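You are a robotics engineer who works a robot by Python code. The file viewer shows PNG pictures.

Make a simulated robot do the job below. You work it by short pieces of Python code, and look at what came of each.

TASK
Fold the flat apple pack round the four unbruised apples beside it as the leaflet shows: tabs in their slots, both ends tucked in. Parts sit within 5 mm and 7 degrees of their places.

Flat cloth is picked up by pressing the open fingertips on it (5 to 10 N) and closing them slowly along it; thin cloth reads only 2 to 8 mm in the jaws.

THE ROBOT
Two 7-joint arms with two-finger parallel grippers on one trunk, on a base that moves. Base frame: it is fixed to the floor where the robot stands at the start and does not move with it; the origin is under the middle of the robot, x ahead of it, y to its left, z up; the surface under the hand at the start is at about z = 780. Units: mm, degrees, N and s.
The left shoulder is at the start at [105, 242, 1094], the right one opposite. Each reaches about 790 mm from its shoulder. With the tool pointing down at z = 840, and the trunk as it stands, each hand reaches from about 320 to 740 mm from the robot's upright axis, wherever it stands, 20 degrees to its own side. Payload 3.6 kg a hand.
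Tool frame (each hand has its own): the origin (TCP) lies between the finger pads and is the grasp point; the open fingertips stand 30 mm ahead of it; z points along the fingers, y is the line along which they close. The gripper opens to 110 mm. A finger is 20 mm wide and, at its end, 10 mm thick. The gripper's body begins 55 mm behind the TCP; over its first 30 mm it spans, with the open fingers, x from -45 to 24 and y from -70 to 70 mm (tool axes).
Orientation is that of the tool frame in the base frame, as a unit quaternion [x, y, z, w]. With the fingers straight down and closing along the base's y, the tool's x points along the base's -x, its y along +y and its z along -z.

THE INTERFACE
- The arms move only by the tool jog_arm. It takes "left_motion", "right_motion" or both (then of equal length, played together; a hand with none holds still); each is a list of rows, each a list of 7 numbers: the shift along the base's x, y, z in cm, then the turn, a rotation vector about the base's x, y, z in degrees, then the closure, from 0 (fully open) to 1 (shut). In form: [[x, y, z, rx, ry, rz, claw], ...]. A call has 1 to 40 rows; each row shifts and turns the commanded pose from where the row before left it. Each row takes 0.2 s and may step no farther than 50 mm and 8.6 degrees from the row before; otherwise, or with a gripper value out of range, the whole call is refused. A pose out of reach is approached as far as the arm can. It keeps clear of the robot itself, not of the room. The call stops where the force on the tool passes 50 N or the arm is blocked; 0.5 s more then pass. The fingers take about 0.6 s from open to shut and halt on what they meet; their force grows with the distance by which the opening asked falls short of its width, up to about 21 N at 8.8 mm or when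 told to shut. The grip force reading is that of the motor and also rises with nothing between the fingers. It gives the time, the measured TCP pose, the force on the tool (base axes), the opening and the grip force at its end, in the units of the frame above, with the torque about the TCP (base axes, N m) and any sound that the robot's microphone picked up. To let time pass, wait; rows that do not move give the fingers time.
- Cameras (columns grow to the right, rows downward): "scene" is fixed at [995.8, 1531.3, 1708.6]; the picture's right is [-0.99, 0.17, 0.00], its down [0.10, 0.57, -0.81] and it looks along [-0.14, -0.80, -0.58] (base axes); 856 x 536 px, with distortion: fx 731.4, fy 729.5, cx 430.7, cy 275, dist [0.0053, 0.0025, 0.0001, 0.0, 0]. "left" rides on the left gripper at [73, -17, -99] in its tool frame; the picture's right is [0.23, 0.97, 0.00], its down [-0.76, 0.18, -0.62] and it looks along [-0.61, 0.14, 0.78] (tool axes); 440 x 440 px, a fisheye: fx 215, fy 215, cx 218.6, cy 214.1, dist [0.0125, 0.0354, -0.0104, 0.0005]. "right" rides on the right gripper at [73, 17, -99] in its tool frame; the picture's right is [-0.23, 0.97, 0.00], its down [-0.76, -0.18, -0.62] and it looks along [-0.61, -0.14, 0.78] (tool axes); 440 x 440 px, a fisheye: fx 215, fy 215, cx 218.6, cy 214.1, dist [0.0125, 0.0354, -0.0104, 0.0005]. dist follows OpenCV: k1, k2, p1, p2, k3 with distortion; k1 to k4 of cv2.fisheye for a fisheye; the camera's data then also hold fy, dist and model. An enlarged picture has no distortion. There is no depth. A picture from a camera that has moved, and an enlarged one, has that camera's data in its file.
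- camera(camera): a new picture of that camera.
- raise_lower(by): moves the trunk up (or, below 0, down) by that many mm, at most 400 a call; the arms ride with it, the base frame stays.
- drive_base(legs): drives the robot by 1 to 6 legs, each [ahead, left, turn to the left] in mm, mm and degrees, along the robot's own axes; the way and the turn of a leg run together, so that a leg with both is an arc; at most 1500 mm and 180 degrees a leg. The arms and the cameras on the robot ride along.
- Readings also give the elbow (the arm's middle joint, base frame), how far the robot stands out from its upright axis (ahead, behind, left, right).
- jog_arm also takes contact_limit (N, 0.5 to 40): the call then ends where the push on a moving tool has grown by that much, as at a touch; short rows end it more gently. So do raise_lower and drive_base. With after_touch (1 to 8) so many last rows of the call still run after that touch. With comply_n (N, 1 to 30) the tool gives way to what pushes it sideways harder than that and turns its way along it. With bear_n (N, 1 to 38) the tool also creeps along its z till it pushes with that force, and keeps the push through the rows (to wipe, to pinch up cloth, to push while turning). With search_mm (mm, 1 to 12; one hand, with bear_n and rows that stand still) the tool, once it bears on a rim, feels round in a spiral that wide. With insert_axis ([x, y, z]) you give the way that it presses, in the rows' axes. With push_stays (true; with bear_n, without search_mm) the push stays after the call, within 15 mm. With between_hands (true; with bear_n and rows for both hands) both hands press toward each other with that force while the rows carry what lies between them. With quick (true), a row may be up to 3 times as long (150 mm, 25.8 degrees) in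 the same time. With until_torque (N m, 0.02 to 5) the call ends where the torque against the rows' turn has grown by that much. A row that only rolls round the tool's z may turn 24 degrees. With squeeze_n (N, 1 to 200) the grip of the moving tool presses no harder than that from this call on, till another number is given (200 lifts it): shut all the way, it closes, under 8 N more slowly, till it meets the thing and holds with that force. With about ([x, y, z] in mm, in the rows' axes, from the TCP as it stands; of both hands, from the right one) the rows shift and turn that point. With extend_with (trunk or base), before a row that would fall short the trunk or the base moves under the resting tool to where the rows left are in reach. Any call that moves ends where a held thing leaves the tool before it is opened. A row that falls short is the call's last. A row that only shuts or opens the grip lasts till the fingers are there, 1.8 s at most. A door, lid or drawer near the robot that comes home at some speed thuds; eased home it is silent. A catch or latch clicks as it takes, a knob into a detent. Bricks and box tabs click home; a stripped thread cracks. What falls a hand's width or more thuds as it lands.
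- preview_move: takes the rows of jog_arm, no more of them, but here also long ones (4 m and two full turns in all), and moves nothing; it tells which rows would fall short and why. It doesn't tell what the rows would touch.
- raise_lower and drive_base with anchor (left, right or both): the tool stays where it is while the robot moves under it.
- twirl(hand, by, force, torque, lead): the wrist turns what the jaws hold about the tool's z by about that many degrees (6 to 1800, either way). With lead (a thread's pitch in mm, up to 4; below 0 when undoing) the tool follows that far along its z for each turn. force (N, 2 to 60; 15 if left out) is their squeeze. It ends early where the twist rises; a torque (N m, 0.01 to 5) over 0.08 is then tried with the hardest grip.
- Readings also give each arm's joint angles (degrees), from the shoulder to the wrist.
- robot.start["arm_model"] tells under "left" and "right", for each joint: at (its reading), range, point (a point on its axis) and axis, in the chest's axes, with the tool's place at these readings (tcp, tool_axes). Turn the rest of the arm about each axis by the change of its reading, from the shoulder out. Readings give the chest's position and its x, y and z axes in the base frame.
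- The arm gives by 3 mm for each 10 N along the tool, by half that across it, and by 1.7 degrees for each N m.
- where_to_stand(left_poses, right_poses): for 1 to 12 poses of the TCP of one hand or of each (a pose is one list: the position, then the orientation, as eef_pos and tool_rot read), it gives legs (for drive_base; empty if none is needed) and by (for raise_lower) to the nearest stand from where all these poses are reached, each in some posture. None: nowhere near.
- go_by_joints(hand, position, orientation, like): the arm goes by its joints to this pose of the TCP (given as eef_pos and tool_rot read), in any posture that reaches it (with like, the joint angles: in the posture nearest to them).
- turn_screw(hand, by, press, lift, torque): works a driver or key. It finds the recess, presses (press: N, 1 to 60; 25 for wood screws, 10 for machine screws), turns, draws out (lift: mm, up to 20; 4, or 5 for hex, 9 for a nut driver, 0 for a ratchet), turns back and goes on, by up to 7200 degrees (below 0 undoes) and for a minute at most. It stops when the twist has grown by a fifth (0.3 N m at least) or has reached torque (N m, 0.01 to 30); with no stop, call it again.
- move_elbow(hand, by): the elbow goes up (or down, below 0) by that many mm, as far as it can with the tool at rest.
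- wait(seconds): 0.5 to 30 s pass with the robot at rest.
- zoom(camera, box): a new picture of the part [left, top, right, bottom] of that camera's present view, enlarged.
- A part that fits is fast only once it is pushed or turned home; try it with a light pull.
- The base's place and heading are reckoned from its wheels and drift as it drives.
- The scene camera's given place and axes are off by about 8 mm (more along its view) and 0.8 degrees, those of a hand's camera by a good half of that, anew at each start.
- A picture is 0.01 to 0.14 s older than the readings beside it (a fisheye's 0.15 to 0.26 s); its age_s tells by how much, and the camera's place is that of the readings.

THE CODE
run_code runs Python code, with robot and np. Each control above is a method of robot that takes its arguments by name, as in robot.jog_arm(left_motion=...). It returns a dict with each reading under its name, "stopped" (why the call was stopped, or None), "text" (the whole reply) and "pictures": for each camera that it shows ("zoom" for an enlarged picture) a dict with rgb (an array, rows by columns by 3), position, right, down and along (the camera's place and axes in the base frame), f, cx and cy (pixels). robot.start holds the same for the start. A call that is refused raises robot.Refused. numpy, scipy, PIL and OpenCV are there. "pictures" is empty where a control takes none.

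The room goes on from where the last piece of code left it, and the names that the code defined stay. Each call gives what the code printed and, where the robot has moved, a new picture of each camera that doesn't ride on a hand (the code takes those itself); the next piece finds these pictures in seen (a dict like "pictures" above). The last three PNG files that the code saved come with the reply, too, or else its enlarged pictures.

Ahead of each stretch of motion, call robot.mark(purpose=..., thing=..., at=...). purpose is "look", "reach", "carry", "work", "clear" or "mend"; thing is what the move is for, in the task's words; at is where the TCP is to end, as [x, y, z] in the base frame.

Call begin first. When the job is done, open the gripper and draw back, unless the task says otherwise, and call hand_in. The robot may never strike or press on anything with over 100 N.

Request:
begin()

```text
The code runs in /workdir/runs/start0.
time_s: 0.0
left_eef_pos: [359.5, 309.7, 1021.2]
left_tool_rot: [-0.001, 1.0, 0.0, 0.0]
left_ft_force: [-0.7, 0.3, 0.2]
left_wrist_torque: [0.04, -0.02, 0.0]
left_opening: 110.2
left_gripper_force: 0.1
left_joint angles: [13.1, 131.4, 10.3, 134.1, 150.0, -80.6, 63.9]
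left_elbow: [137.0, 470.3, 1304.1]
right_eef_pos: [411.8, -26.1, 1056.6]
right_tool_rot: [0.0, 1.0, 0.0, -0.001]
right_ft_force: [-0.5, 0.3, 0.4]
right_wrist_torque: [-0.01, -0.01, 0.01]
right_opening: 110.1
right_gripper_force: 0.0
right_joint angles: [132.5, 18.4, -92.4, 107.1, -96.2, 107.5, -126.6]
right_elbow: [371.6, -312.9, 1240.9]
trunk travel left (down, up): [-211.0, 552.0]
robot x, y, heading: [1.8, 2.6, -0.0]
stands out: [470.0, 270.0, 550.0, 365.0]
chest position: [86.0, -0.7, 1097.8]
chest axes: [[0.9711, 0.0, -0.2388], [0.0, 1.0, -0.0001], [0.2388, 0.0001, 0.9711]]
at 0 s; pictures: scene
```

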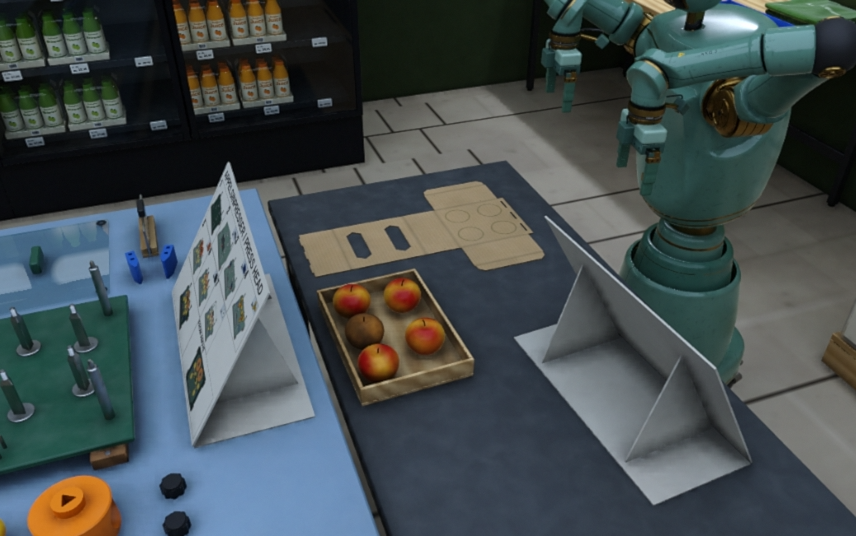

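```python
from PIL import Image
import json
print(robot.start.keys())
def save(p,name,scale=1):
    im=Image.fromarray(p['rgb'])
    if scale!=1: im=im.resize((int(im.width*scale),int(im.height*scale)),Image.LANCZOS)
    im.save(name)
r=robot.zoom(camera='scene',box=[280,150,560,325]); print(r['text']); Z0=r['pictures']['zoom']; save(Z0,'a.png')
r=robot.camera(camera='left'); print(r['text']); L0=r['pictures']['left']; save(L0,'l.png',2)
r=robot.camera(camera='right'); print(r['text']); R0=r['pictures']['right']; save(R0,'r.png',2)
print({k:v for k,v in Z0.items() if k!='rgb'},Z0['rgb'].shape)
print({k:v for k,v in L0.items() if k!='rgb'})
print(robot.start['arm_model'])
```

```text
dict_keys(['stopped', 'text', 'time_s', 'left_eef_pos', 'left_tool_rot', 'left_ft_force', 'left_wrist_torque', 'left_opening', 'left_gripper_force', 'left_joint angles', 'left_elbow', 'right_eef_pos', 'right_tool_rot', 'right_ft_force', 'right_wrist_torque', 'right_opening', 'right_gripper_force', 'right_joint angles', 'right_elbow', 'trunk travel left (down, up)', 'robot x, y, heading', 'stands out', 'chest position', 'chest axes', 'pictures', 'arm_model'])
3.06 times; it has an f, cx and cy of its own
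taken
taken
{'position': array([ 995.8, 1531.3, 1708.6]), 'right': array([-0.9852,  0.1713,  0.    ]), 'down': array([ 0.0999,  0.5744, -0.8124]), 'along': array([-0.1392, -0.8004, -0.5831]), 'f': 2236.8, 'cx': 460.6, 'cy': 383.3, 'age_s': 0.057} (537, 856, 3)
{'position': array([ 287. ,  292.5, 1121.5]), 'right': array([-2.274e-01,  9.738e-01,  8.000e-04]), 'down': array([0.7605, 0.1771, 0.6248]), 'along': array([ 0.6082,  0.1426, -0.7808]), 'f': 215.0, 'cx': 218.6, 'cy': 214.1, 'fy': 215.0, 'dist': array([ 0.0125,  0.0354, -0.0104,  0.0005]), 'model': 'fisheye', 'age_s': 0.235}
{'left': {'at': [13.1, 131.43, 10.3, 134.08, 150.05, -80.57, 63.88], 'range': [[-66.0, 170.0], [-23.0, 147.0], [-147.0, 147.0], [2.0, 144.0], [-164.0, 164.0], [-164.0, 164.0], [-172.0, 172.0]], 'point': [[19.3, 173.5, 0.2], [19.3, 241.6, 0.2], [5.3, 311.7, 60.5], [-0.5, 472.0, 211.6], [86.2, 429.4, 214.4], [237.2, 310.6, 176.4], [250.4, 310.7, 123.0]], 'axis': [[0.0, -1.0, -0.0001], [0.9738, 0.0, 0.2272], [0.1504, -0.7496, -0.6445], [0.3417, 0.6512, -0.6776], [-0.7711, 0.6065, 0.194], [-0.8743, -0.3825, 0.2988], [-0.24, -0.0006, 0.9708]], 'slides': [False, False, False, False, False, False, False], 'tcp': [282.8, 310.8, -8.0], 'tool_axes': [[-0.9708, -0.0012, -0.24], [-0.0013, 1.0, 0.0003], [0.24, 0.0006, -0.9708]]}, 'right': {'at': [132.53, 18.41, -92.4, 107.08, -96.25, 107.54, -126.59], 'range': [[-66.0, 170.0], [-23.0, 147.0], [-147.0, 147.0], [2.0, 144.0], [-164.0, 164.0], [-164.0, 164.0], [-172.0, 172.0]], 'point': [[19.4, -173.8, 0.1], [19.4, -241.8, 0.1], [84.8, -271.4, 60.2], [245.0, -312.8, 205.7], [270.8, -221.4, 223.8], [279.4, -25.8, 221.1], [292.5, -25.7, 167.7]], 'axis': [[0.0, -1.0, -0.0001], [0.6764, 0.0001, -0.7366], [0.6989, -0.3159, 0.6417], [-0.666, 0.0397, 0.7449], [0.044, 0.9989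, -0.0139], [-0.5562, 0.5161, -0.6513], [0.2383, 0.0002, -0.9712]], 'slides': [False, False, False, False, False, False, False], 'tcp': [324.7, -25.7, 36.6], 'tool_axes': [[-0.9712, -0.0002, -0.2383], [-0.0003, 1.0, 0.0002], [0.2383, 0.0002, -0.9712]]}}
at 0 s; pictures: a.png, l.png, r.png
```

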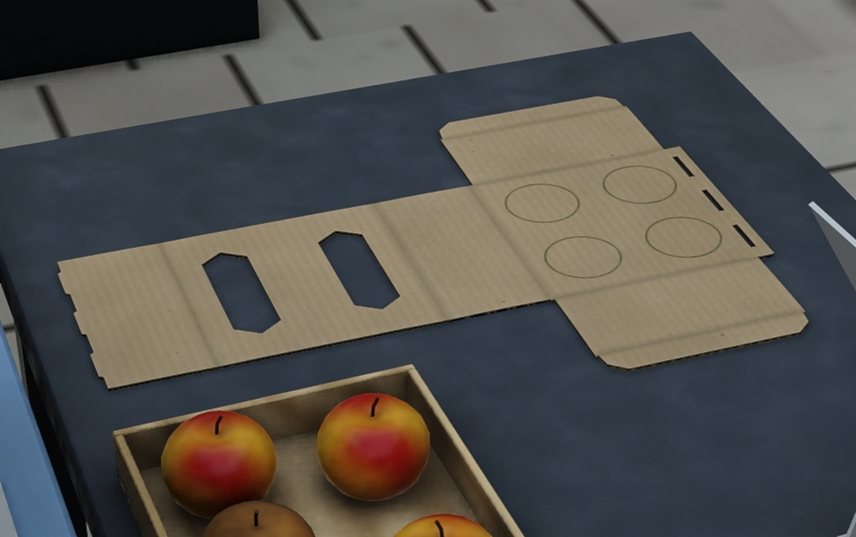

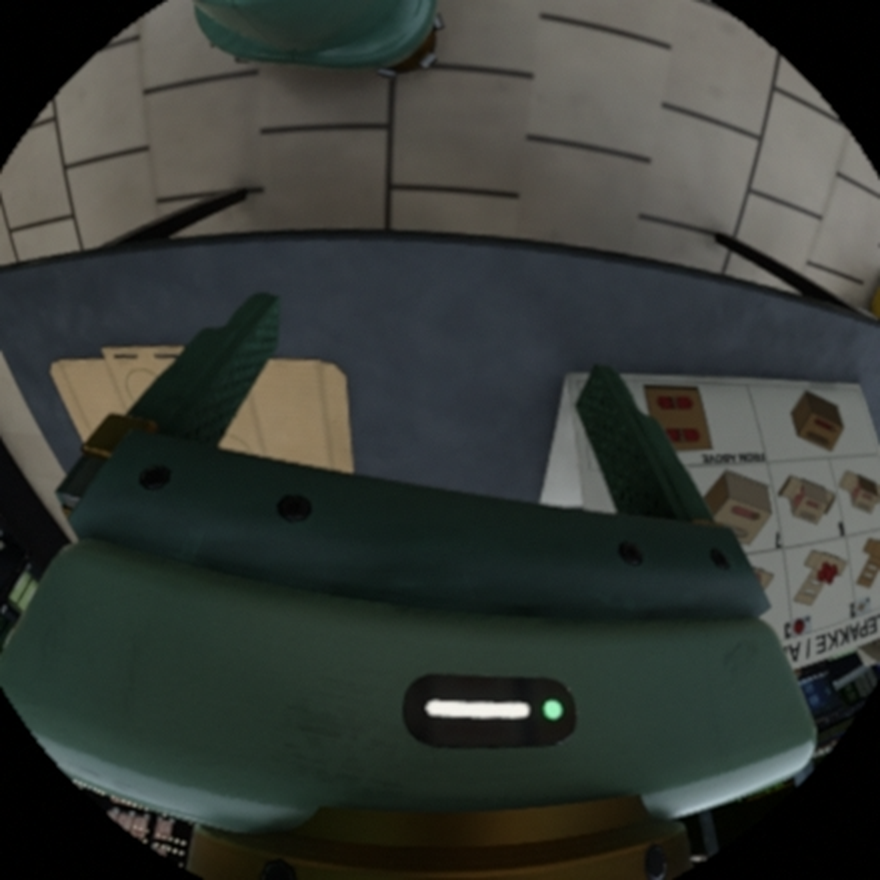

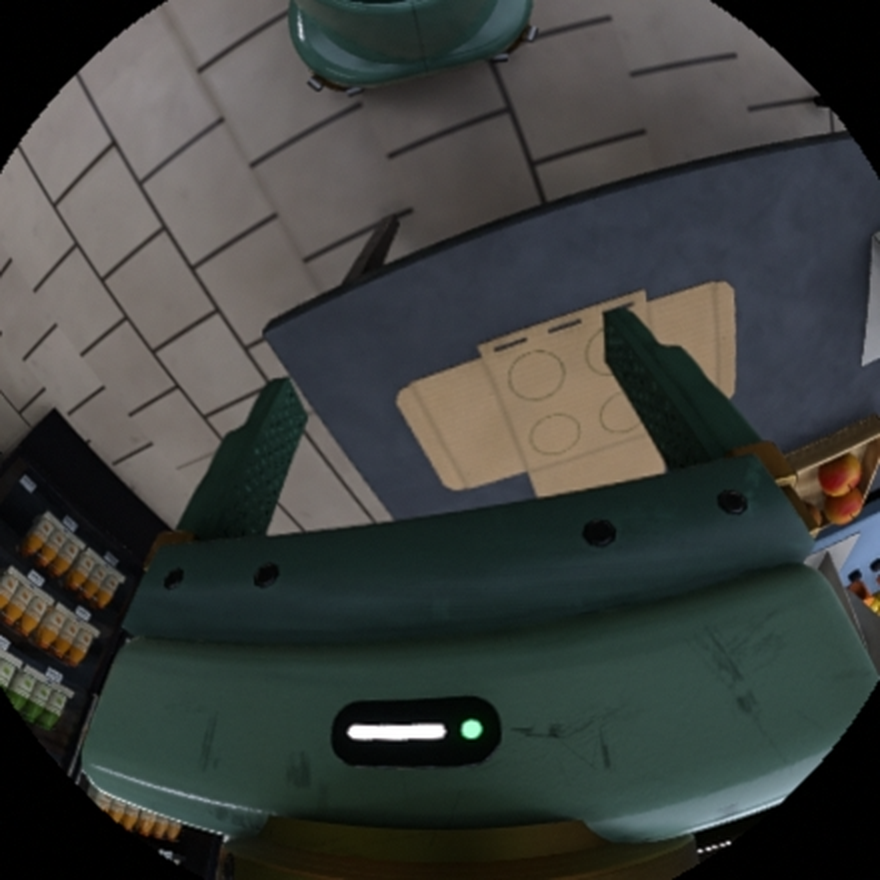

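```python
r=robot.zoom(camera='left',box=[290,175,440,335]); print(r['text']); p=r['pictures']['zoom']; Image.fromarray(p['rgb'][::-1,::-1]).resize((p['rgb'].shape[1]*2,p['rgb'].shape[0]*2),Image.LANCZOS).save('a.png')
print({k:v for k,v in p.items() if k!='rgb'},p['rgb'].shape)
r=robot.zoom(camera='scene',box=[310,260,480,410]); print(r['text']); Z1=r['pictures']['zoom']; save(Z1,'b.png',1.5)
r=robot.zoom(camera='scene',box=[415,175,558,275]); print(r['text']); Z2=r['pictures']['zoom']; save(Z2,'c.png',1.5)
```

```text
1.42 times; it has an f, cx and cy of its own
{'position': array([ 287. ,  292.5, 1121.5]), 'right': array([-2.274e-01,  9.738e-01,  8.000e-04]), 'down': array([0.7605, 0.1771, 0.6248]), 'along': array([ 0.6082,  0.1426, -0.7808]), 'f': 304.4, 'cx': -106.1, 'cy': 112.6, 'age_s': 0.235} (440, 440, 3)
3.57 times; it has an f, cx and cy of its own
5.35 times; it has an f, cx and cy of its own
at 0 s; pictures: a.png, b.png, c.png
```

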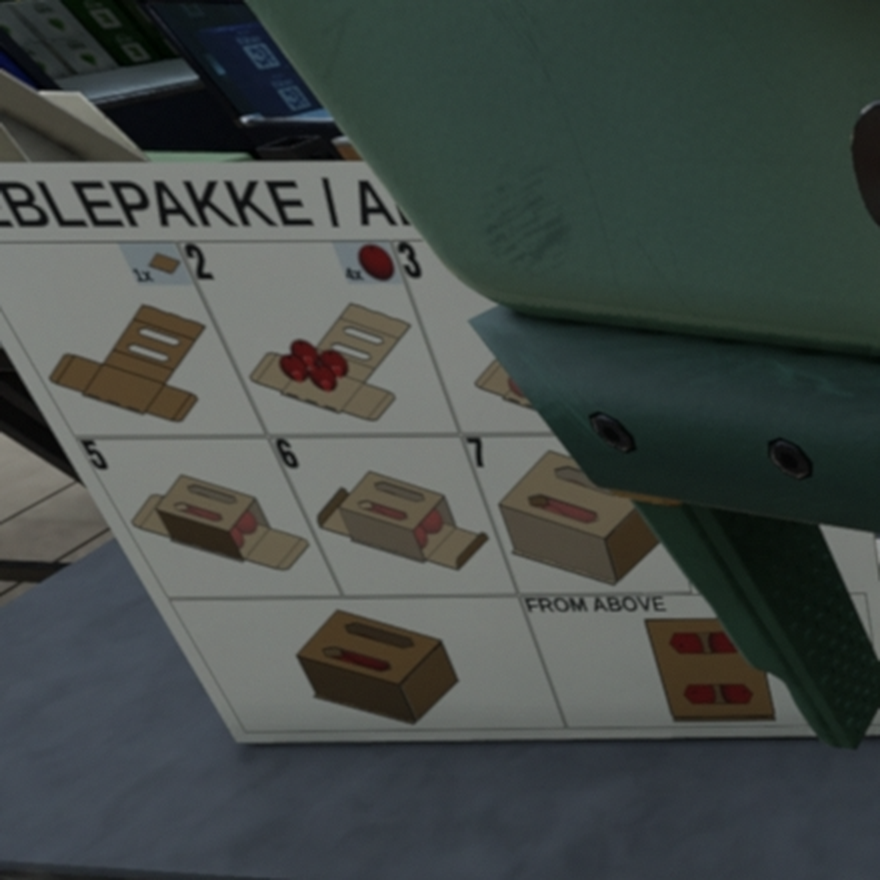

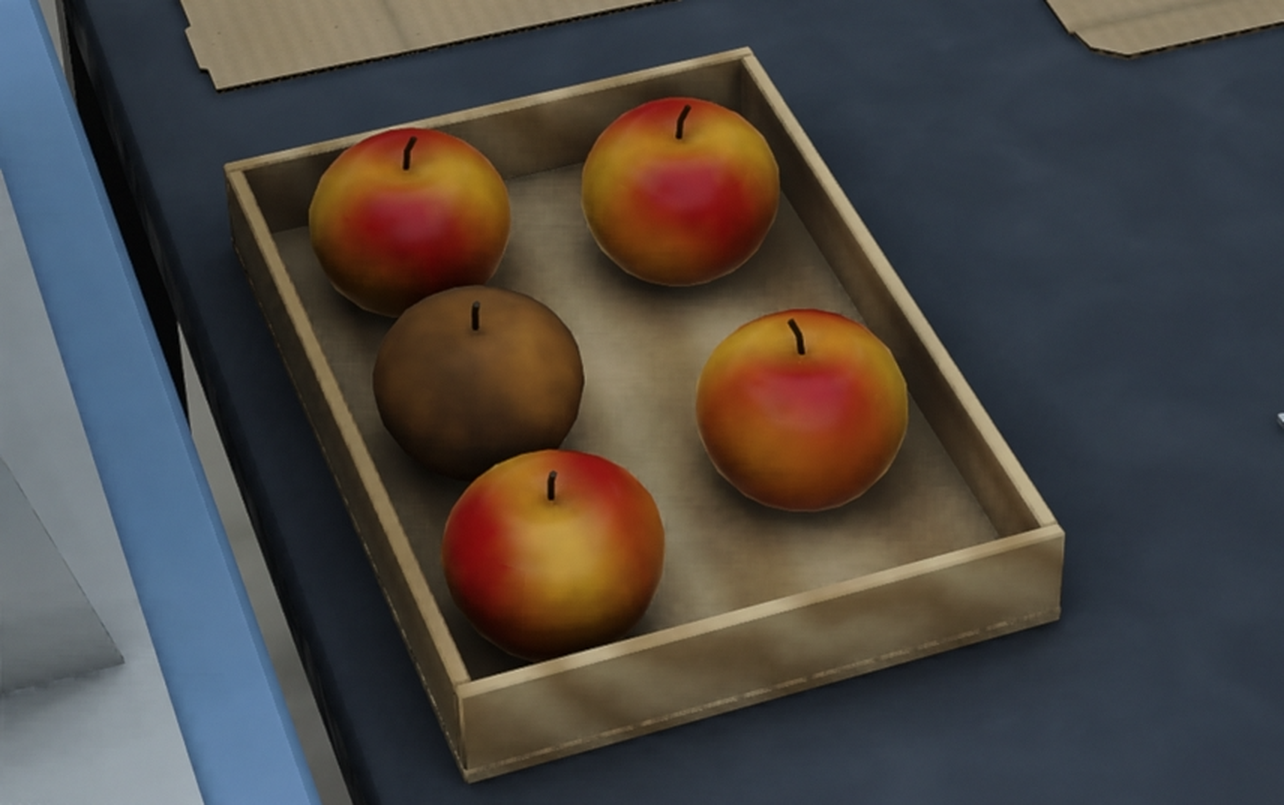

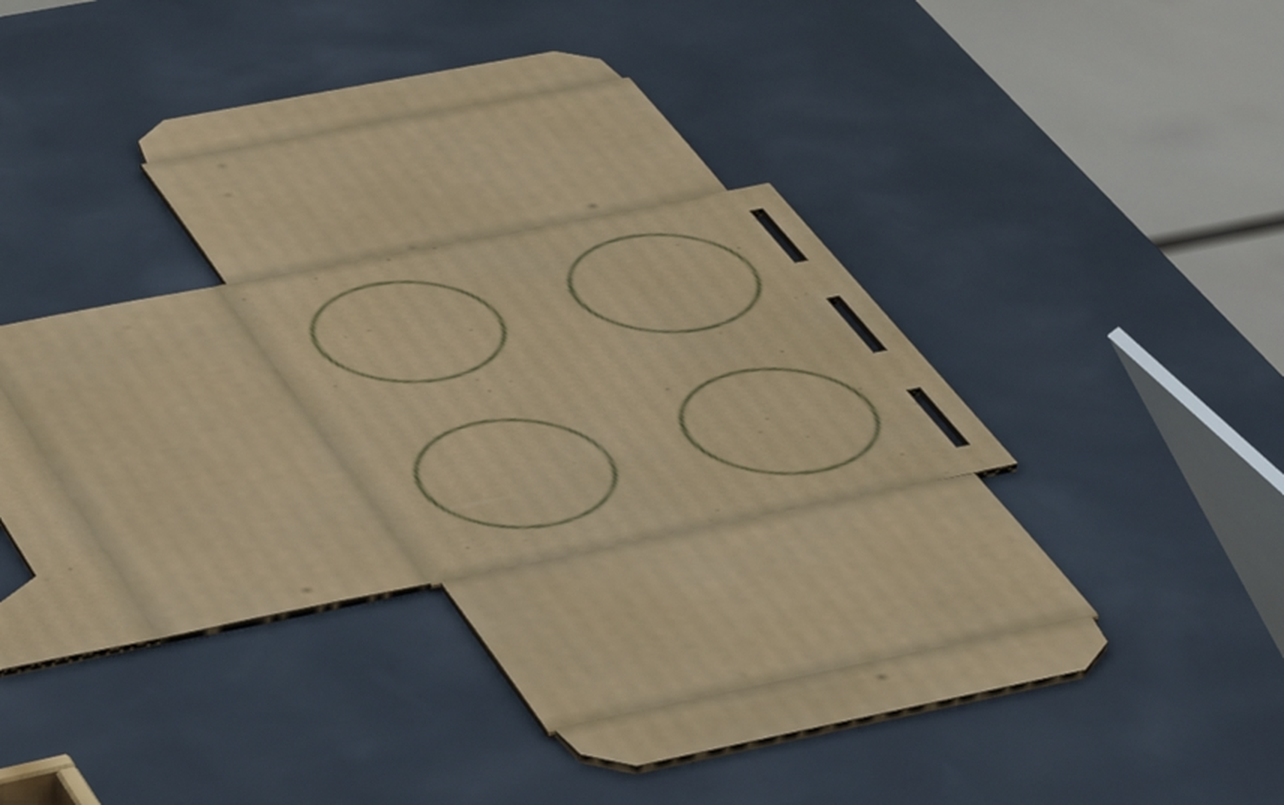

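```python
import cv2
from scipy.spatial.transform import Rotation as Rot
np.set_printoptions(precision=1,suppress=True,linewidth=150)
def ray(p,u,v):
    fx=p['f']; fy=p.get('fy',fx)
    K=np.array([[fx,0,p['cx']],[0,fy,p['cy']],[0,0,1.]])
    pt=np.array([[[u,v]]],float)
    if p.get('model')=='fisheye':
        x,y=(u-p['cx'])/fx,(v-p['cy'])/fy
        rd=np.hypot(x,y); k=p['dist']; th=rd
        for i in range(20):
            th-=(th*(1+k[0]*th**2+k[1]*th**4+k[2]*th**6+k[3]*th**8)-rd)/(1+3*k[0]*th**2+5*k[1]*th**4+7*k[2]*th**6+9*k[3]*th**8)
        d=np.array([x/rd*np.sin(th),y/rd*np.sin(th),np.cos(th)]) if rd>1e-9 else np.array([0,0,1.])
    elif 'dist' in p:
        x,y=cv2.undistortPoints(pt,K,np.array(p['dist'],float))[0,0]; d=np.array([x,y,1])
    else: d=np.array([(u-p['cx'])/fx,(v-p['cy'])/fy,1])
    w=d[0]*np.array(p['right'])+d[1]*np.array(p['down'])+d[2]*np.array(p['along'])
    return w/np.linalg.norm(w)
def hit(p,u,v,z=780,ax=2):
    d=ray(p,u,v); o=np.array(p['position']); return o+d*(z-o[ax])/d[ax]
def proj(p,P):
    P=np.atleast_2d(np.array(P,float))-np.array(p['position'])
    X=P@np.array(p['right']);Y=P@np.array(p['down']);Zz=P@np.array(p['along'])
    fx=p['f']; fy=p.get('fy',fx)
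    if p.get('model')=='fisheye':
        r=np.hypot(X,Y)+1e-12; th=np.arctan2(r,Zz); k=p['dist']; rd=th*(1+k[0]*th**2+k[1]*th**4+k[2]*th**6+k[3]*th**8)
        x=X/r*rd;y=Y/r*rd
    else:
        x=X/Zz;y=Y/Zz
        if 'dist' in p:
            k=p['dist'];r2=x*x+y*y;s=1+k[0]*r2+k[1]*r2*r2; x,y=x*s+2*k[2]*x*y,y*s+k[2]*(r2+2*y*y)
    return np.stack([x*fx+p['cx'],y*fy+p['cy']],-1)
def tri(obs):
    A=np.zeros((3,3));b=np.zeros(3)
    for p,u,v in obs:
        d=ray(p,u,v);M=np.eye(3)-np.outer(d,d);A+=M;b+=M@np.array(p['position'])
    X=np.linalg.solve(A,b)
    return X,[float(np.linalg.norm(np.cross(ray(p,u,v),X-p['position']))) for p,u,v in obs]
def ortho(p,x0,x1,y0,y1,z,s=2,grid=50):
    # picture: up = +x, left=+y
    xs=x1-(np.arange(int((x1-x0)*s))+.5)/s; ys=y1-(np.arange(int((y1-y0)*s))+.5)/s
    XX,YY=np.meshgrid(xs,ys,indexing='ij')
    uv=proj(p,np.stack([XX.ravel(),YY.ravel(),np.full(XX.size,z)],-1)).reshape(*XX.shape,2).astype(np.float32)
    im=cv2.remap(p['rgb'],uv[...,0],uv[...,1],cv2.INTER_CUBIC)
    if grid:
        ov=im.copy()
        for x in range(int(np.ceil(x0/grid)*grid),int(x1)+1,grid):
            r=int((x1-x)*s); cv2.line(ov,(0,r),(im.shape[1],r),(0,255,255),1); cv2.putText(im,str(x),(2,r-2),0,0.4,(255,255,0),1);cv2.putText(ov,str(x),(2,r-2),0,0.4,(255,255,0),1)
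        for y in range(int(np.ceil(y0/grid)*grid),int(y1)+1,grid):
            c=int((y1-y)*s); cv2.line(ov,(c,0),(c,im.shape[0]),(0,255,255),1); cv2.putText(im,str(y),(c+2,12),0,0.4,(255,255,0),1);cv2.putText(ov,str(y),(c+2,12),0,0.4,(255,255,0),1)
        im=cv2.addWeighted(im,.75,ov,.25,0)
    return im
S0=robot.start['pictures']['scene']
for n,(u,v) in dict(b_near_R=(770,183),b_near_L=(1017,464),b_far_R=(223,285),b_far_L=(432,583),eR1=(629,78),eR2=(142,165),tR1=(554,51),tR2=(164,120),eL1=(1097,615),eL2=(549,733),tL1=(1084,669),tL2=(638,765),eR0=(727,190),eL0=(976,473),eL00=(442,583),s1a=(757,210),s1b=(801,261),s2a=(833,297),s2b=(880,351),s3a=(913,389),s3b=(963,446),c1=(408,331),c2=(664,283),c3=(516,473),c4=(779,421)).items():
    print(n,hit(Z2,u/1.5,v/1.5,783))
for n,(u,v) in dict(a=(58,262),b=(108,388),c=(161,243),d=(216,366),e=(376,203),f=(449,320),g=(471,186),h=(551,299),tc=(691,32)).items():
    print(n,hit(Z0,u,v,783))
for n,(u,v) in dict(t1=(267,201),t2=(387,535),t3=(507,161),t4=(855,513),st1=(514,338),st2=(654,503),st3=(750,461)).items(): print(n,hit(S0,u,v,780))
Image.fromarray(ortho(S0,200,1100,-350,900,782,1,50)).save('a.png')
Image.fromarray(ortho(Z0,300,900,-300,300,783,2,50)).save('b.png')
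Image.fromarray(ortho(R0,200,700,-300,300,783,2,50)).save('c.png')
```

```text
b_near_R [536.9 -41.2 783. ]
b_near_L [506.9 132.9 783. ]
b_far_R [719.   -8.6 783. ]
b_far_L [689.3 165.5 783. ]
eR1 [ 565.1 -116.1  783. ]
eR2 [731.3 -86.7 783. ]
tR1 [ 585.1 -138.3  783. ]
tR2 [ 719.5 -114.4  783. ]
eL1 [507.2 213.8 783. ]
eL2 [672.9 244.1 783. ]
tL1 [518.7 239.3 783. ]
tL2 [652.3 263.2 783. ]
eR0 [551.4 -39.2 783. ]
eL0 [520.1 135.6 783. ]
eL00 [686.5 166.  783. ]
s1a [545.2 -25.2 783. ]
s1b [539.6   7.8 783. ]
s2a [535.5  30.7 783. ]
s2b [529.7  64.1 783. ]
s3a [525.7  87.  783. ]
s3b [519.8 120.5 783. ]
c1 [668.2  28.1 783. ]
c2 [584.7  13.6 783. ]
c3 [653.1 112.4 783. ]
c4 [569.9  97.7 783. ]
a [1052.    50.5  783. ]
b [1021.6  223.6  783. ]
c [972.3  36.5 783. ]
d [944.1 209.7 783. ]
e [799.1   5.6 783. ]
f [769.5 180.3 783. ]
g [719.6  -7.5 783. ]
h [689.6 165.7 783. ]
tc [ 474.9 -242.6  783. ]
t1 [1127.7 -132.2  780. ]
t2 [948.1 886.2 780. ]
t3 [ 471.5 -244.4  780. ]
t4 [254.3 967.5 780. ]
st1 [650.7 491.8 780. ]
st2 [542.5 900.  780. ]
st3 [357.2 850.  780. ]
at 0 s; pictures: a.png, b.png, c.png
```

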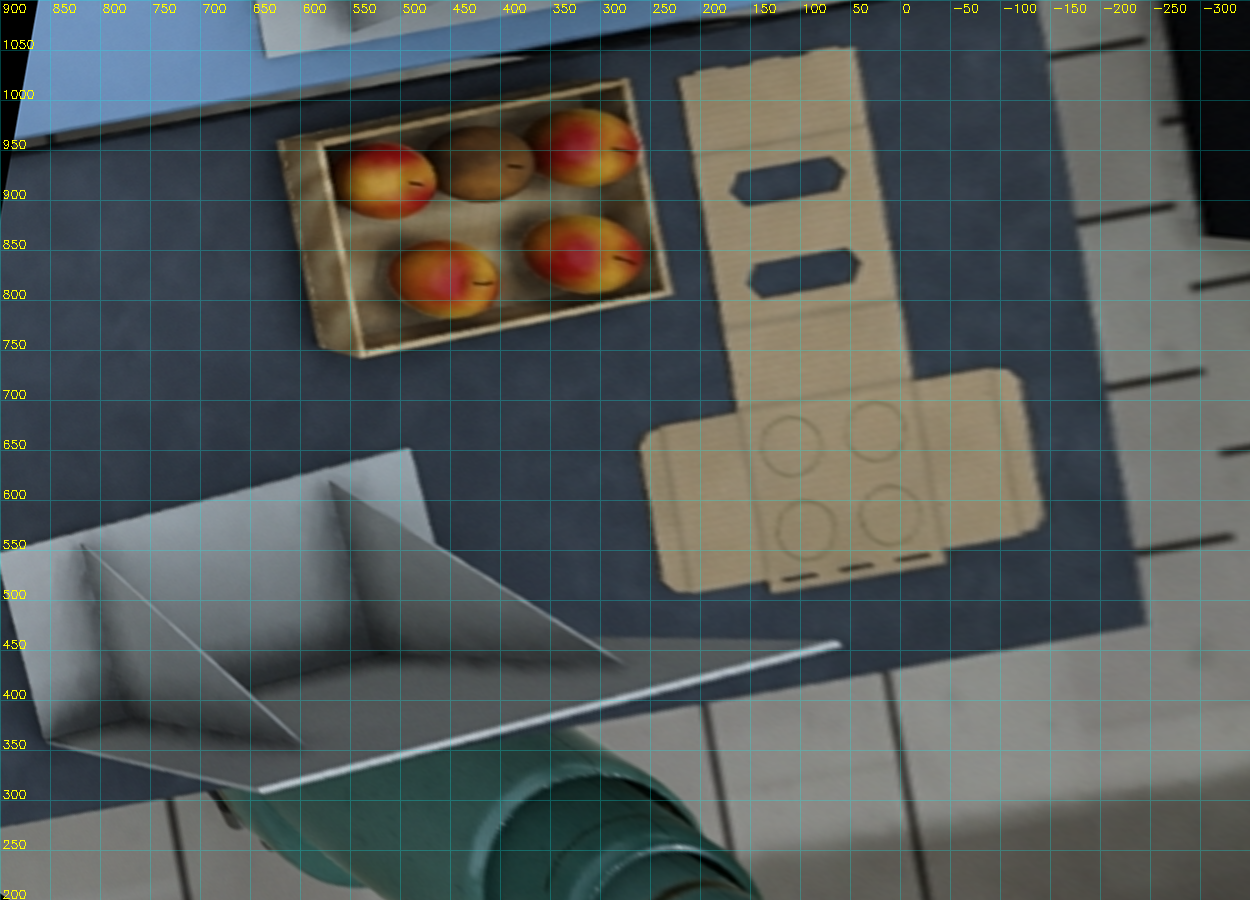

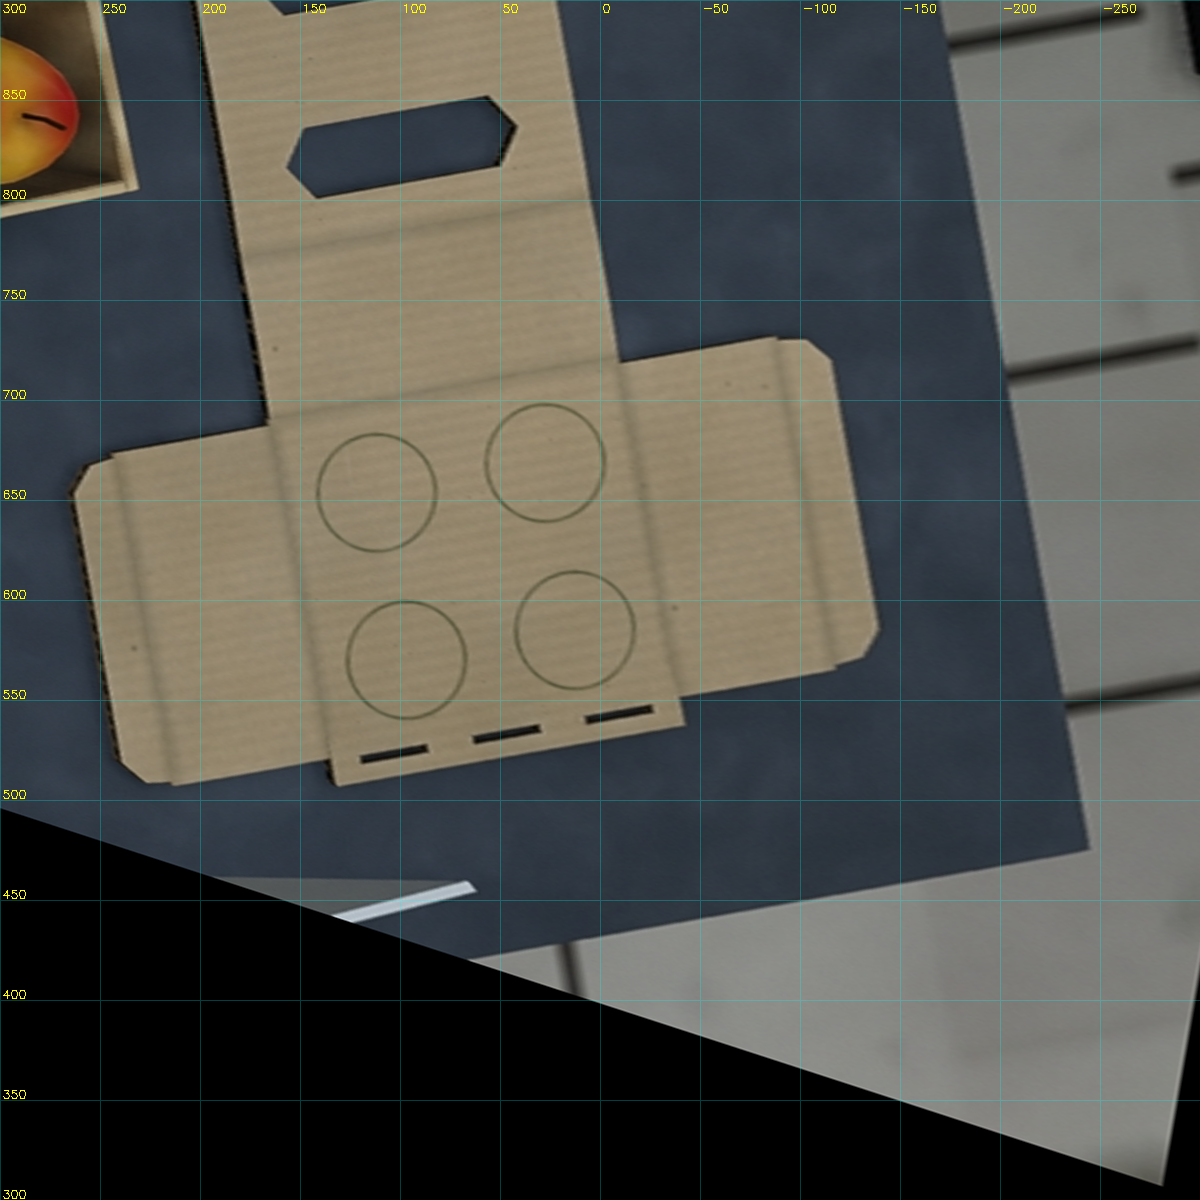

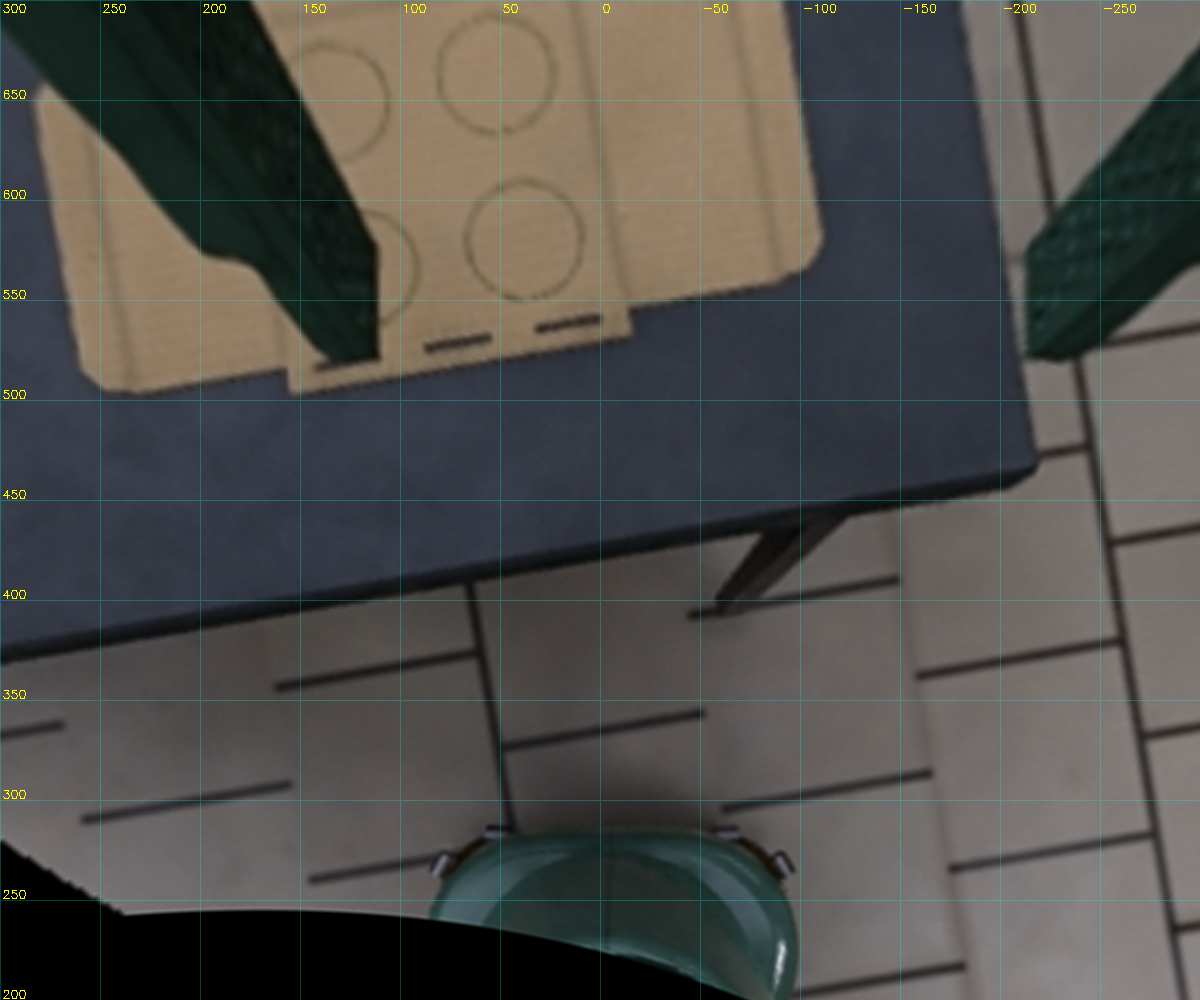

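```python
r=robot.zoom(camera='scene',box=[285,205,425,293]); print(r['text']); Z3=r['pictures']['zoom']; save(Z3,'a.png',1.7)
r=robot.zoom(camera='scene',box=[455,220,555,283]); print(r['text']); Z4=r['pictures']['zoom']; save(Z4,'b.png',1.7)
r=robot.zoom(camera='right',box=[190,100,380,290]); print(r['text']); RZ0=r['pictures']['zoom']; save(RZ0,'c.png',2.5)
```

```text
6.08 times; it has an f, cx and cy of its own
8.50 times; it has an f, cx and cy of its own
1.75 times; it has an f, cx and cy of its own
at 0 s; pictures: a.png, b.png, c.png
```

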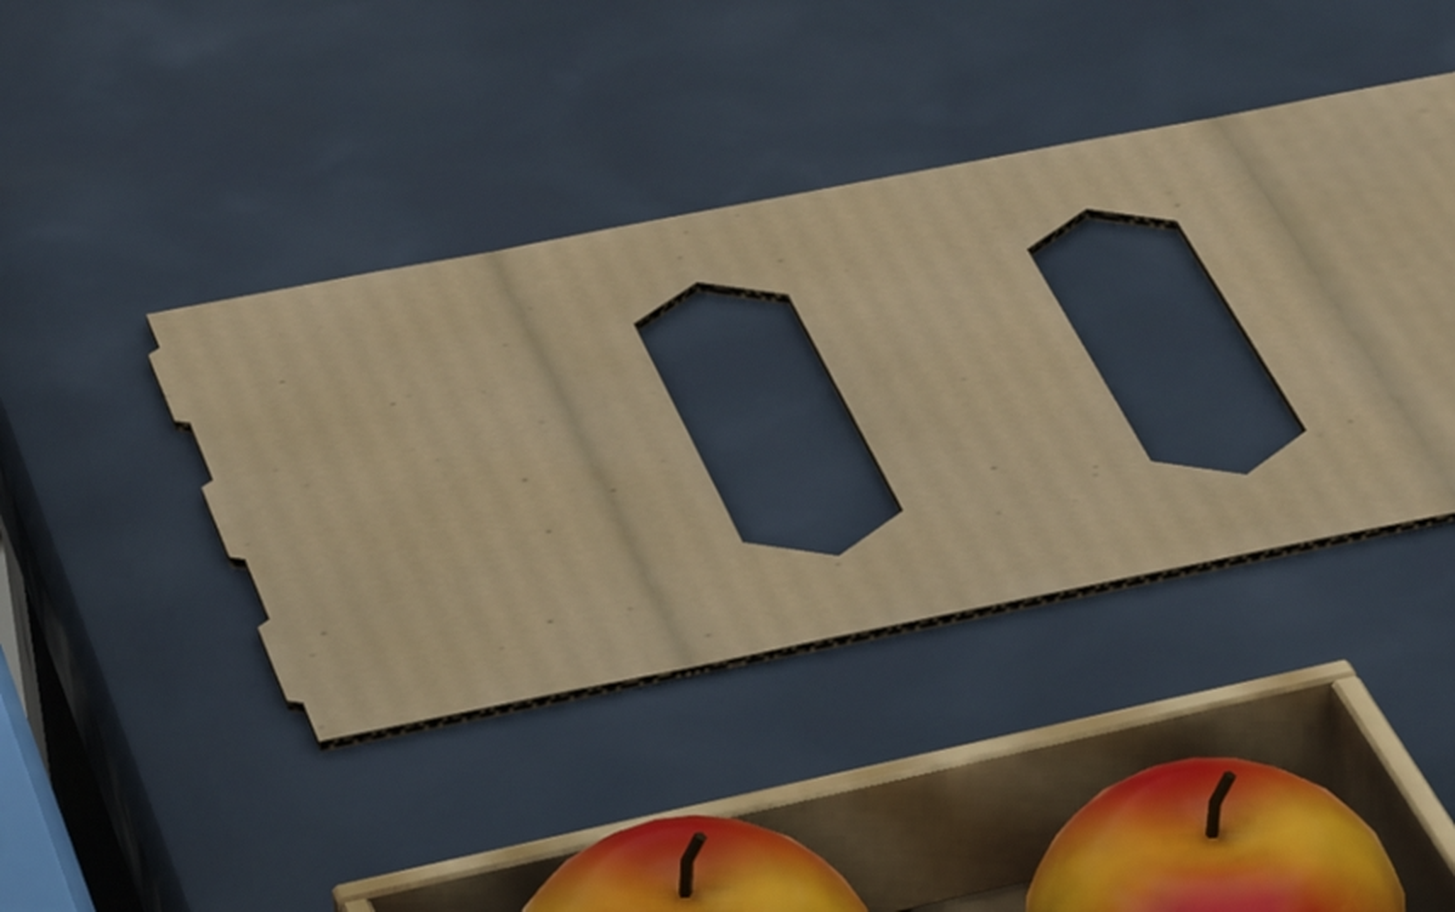

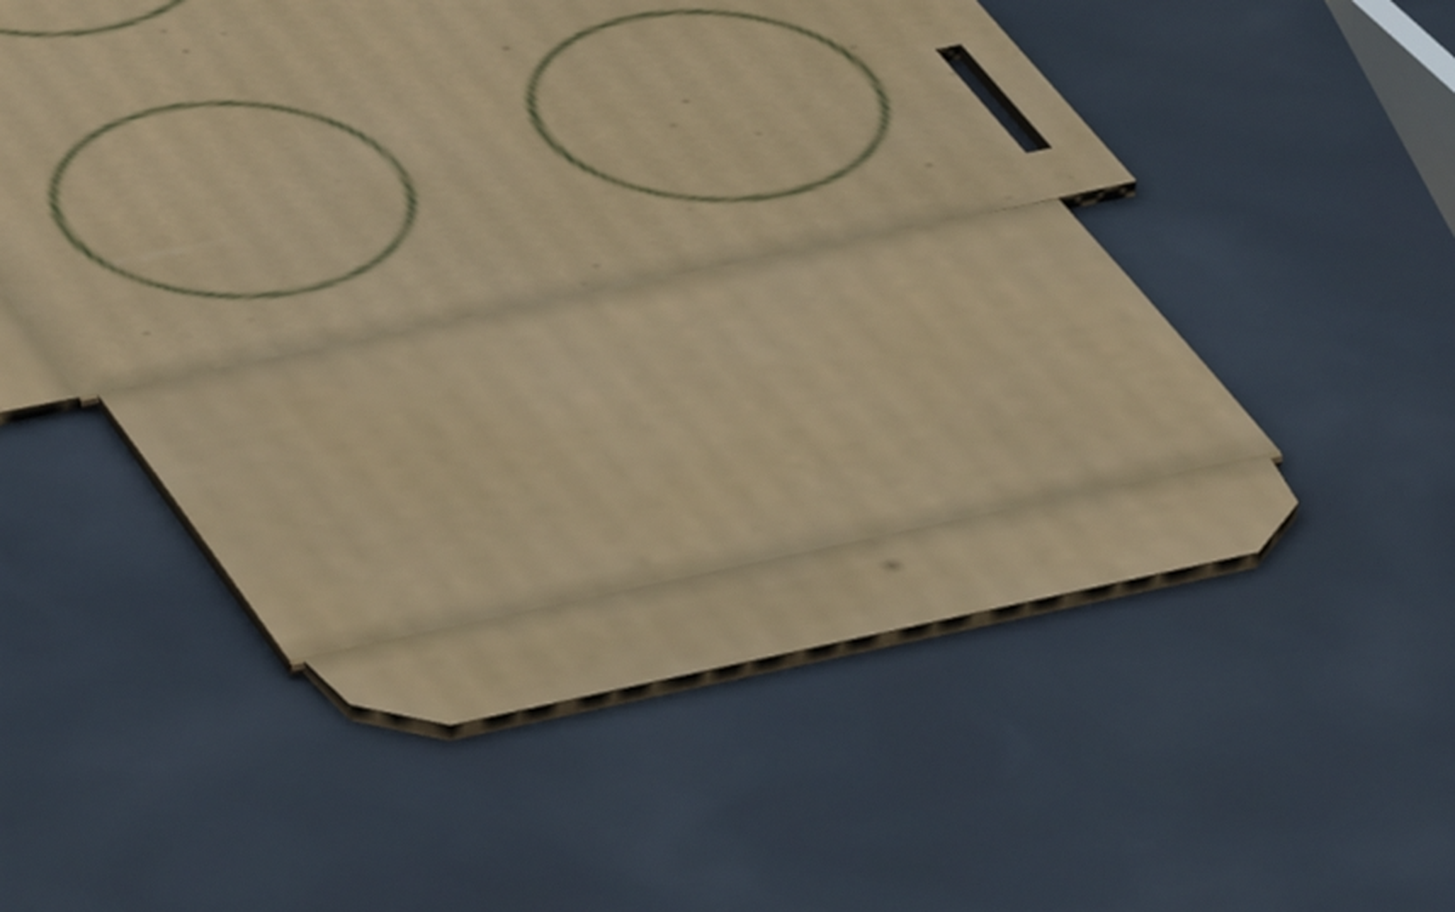

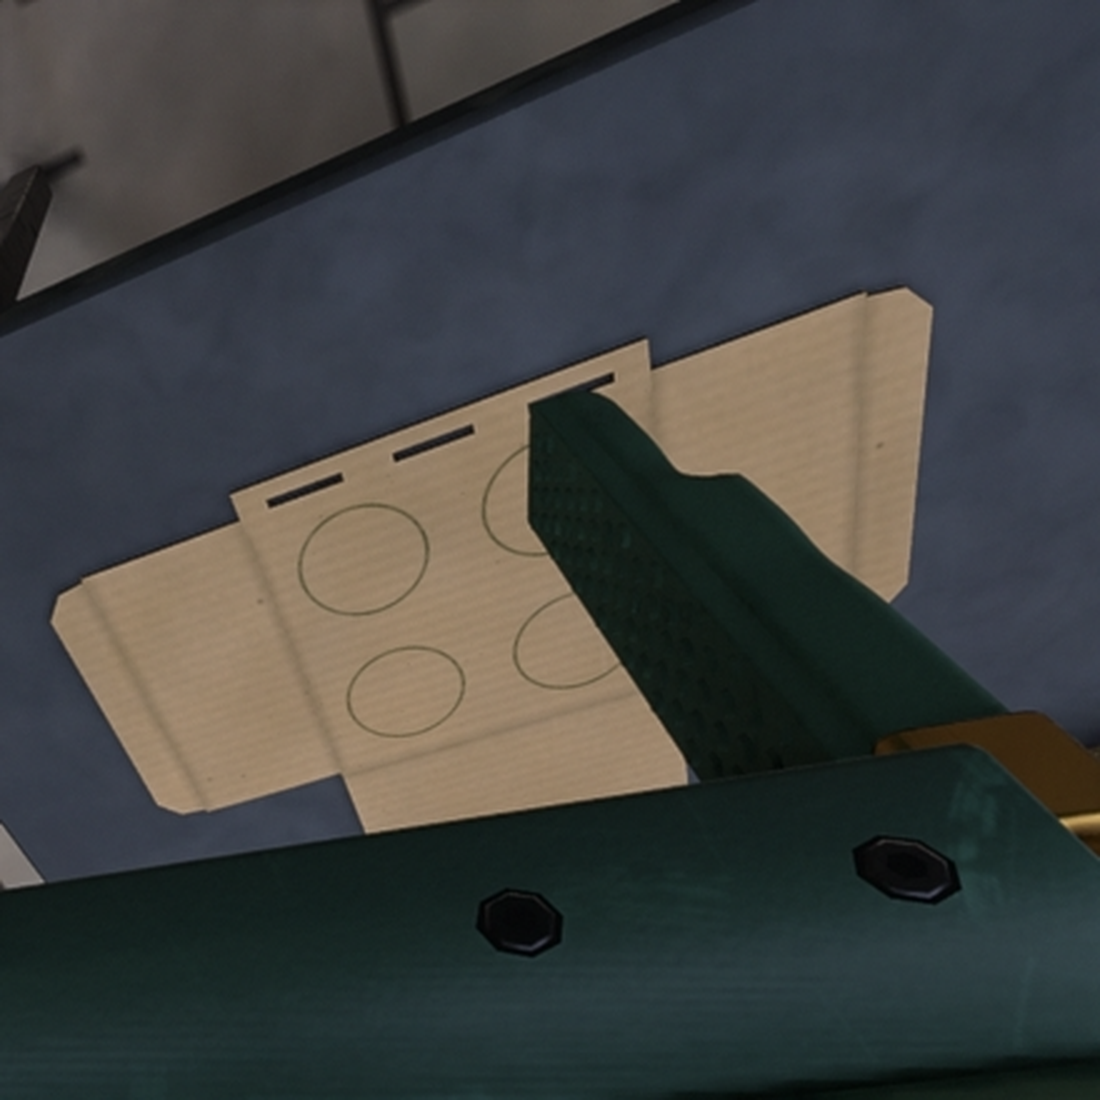

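```python
r=robot.zoom(camera='scene',box=[560,90,730,205]); print(r['text']); ZL=r['pictures']['zoom']; save(ZL,'a.png',1.7)
r=robot.zoom(camera='scene',box=[490,20,650,120]); print(r['text']); ZR=r['pictures']['zoom']; save(ZR,'b.png',1.7)
for Z,h in((ZL,'left'),(ZR,'right')):
    P=np.array(robot.start[h+'_eef_pos'])
    print(proj(Z,[P+[0,60,-30],P+[0,-60,-30]])*1.7)
```

```text
4.65 times; it has an f, cx and cy of its own
5.35 times; it has an f, cx and cy of its own
[[756.9 870.8]
 [571.3 647.9]]
[[726.2 879.6]
 [580.5 699.2]]
at 0 s; pictures: a.png, b.png
```

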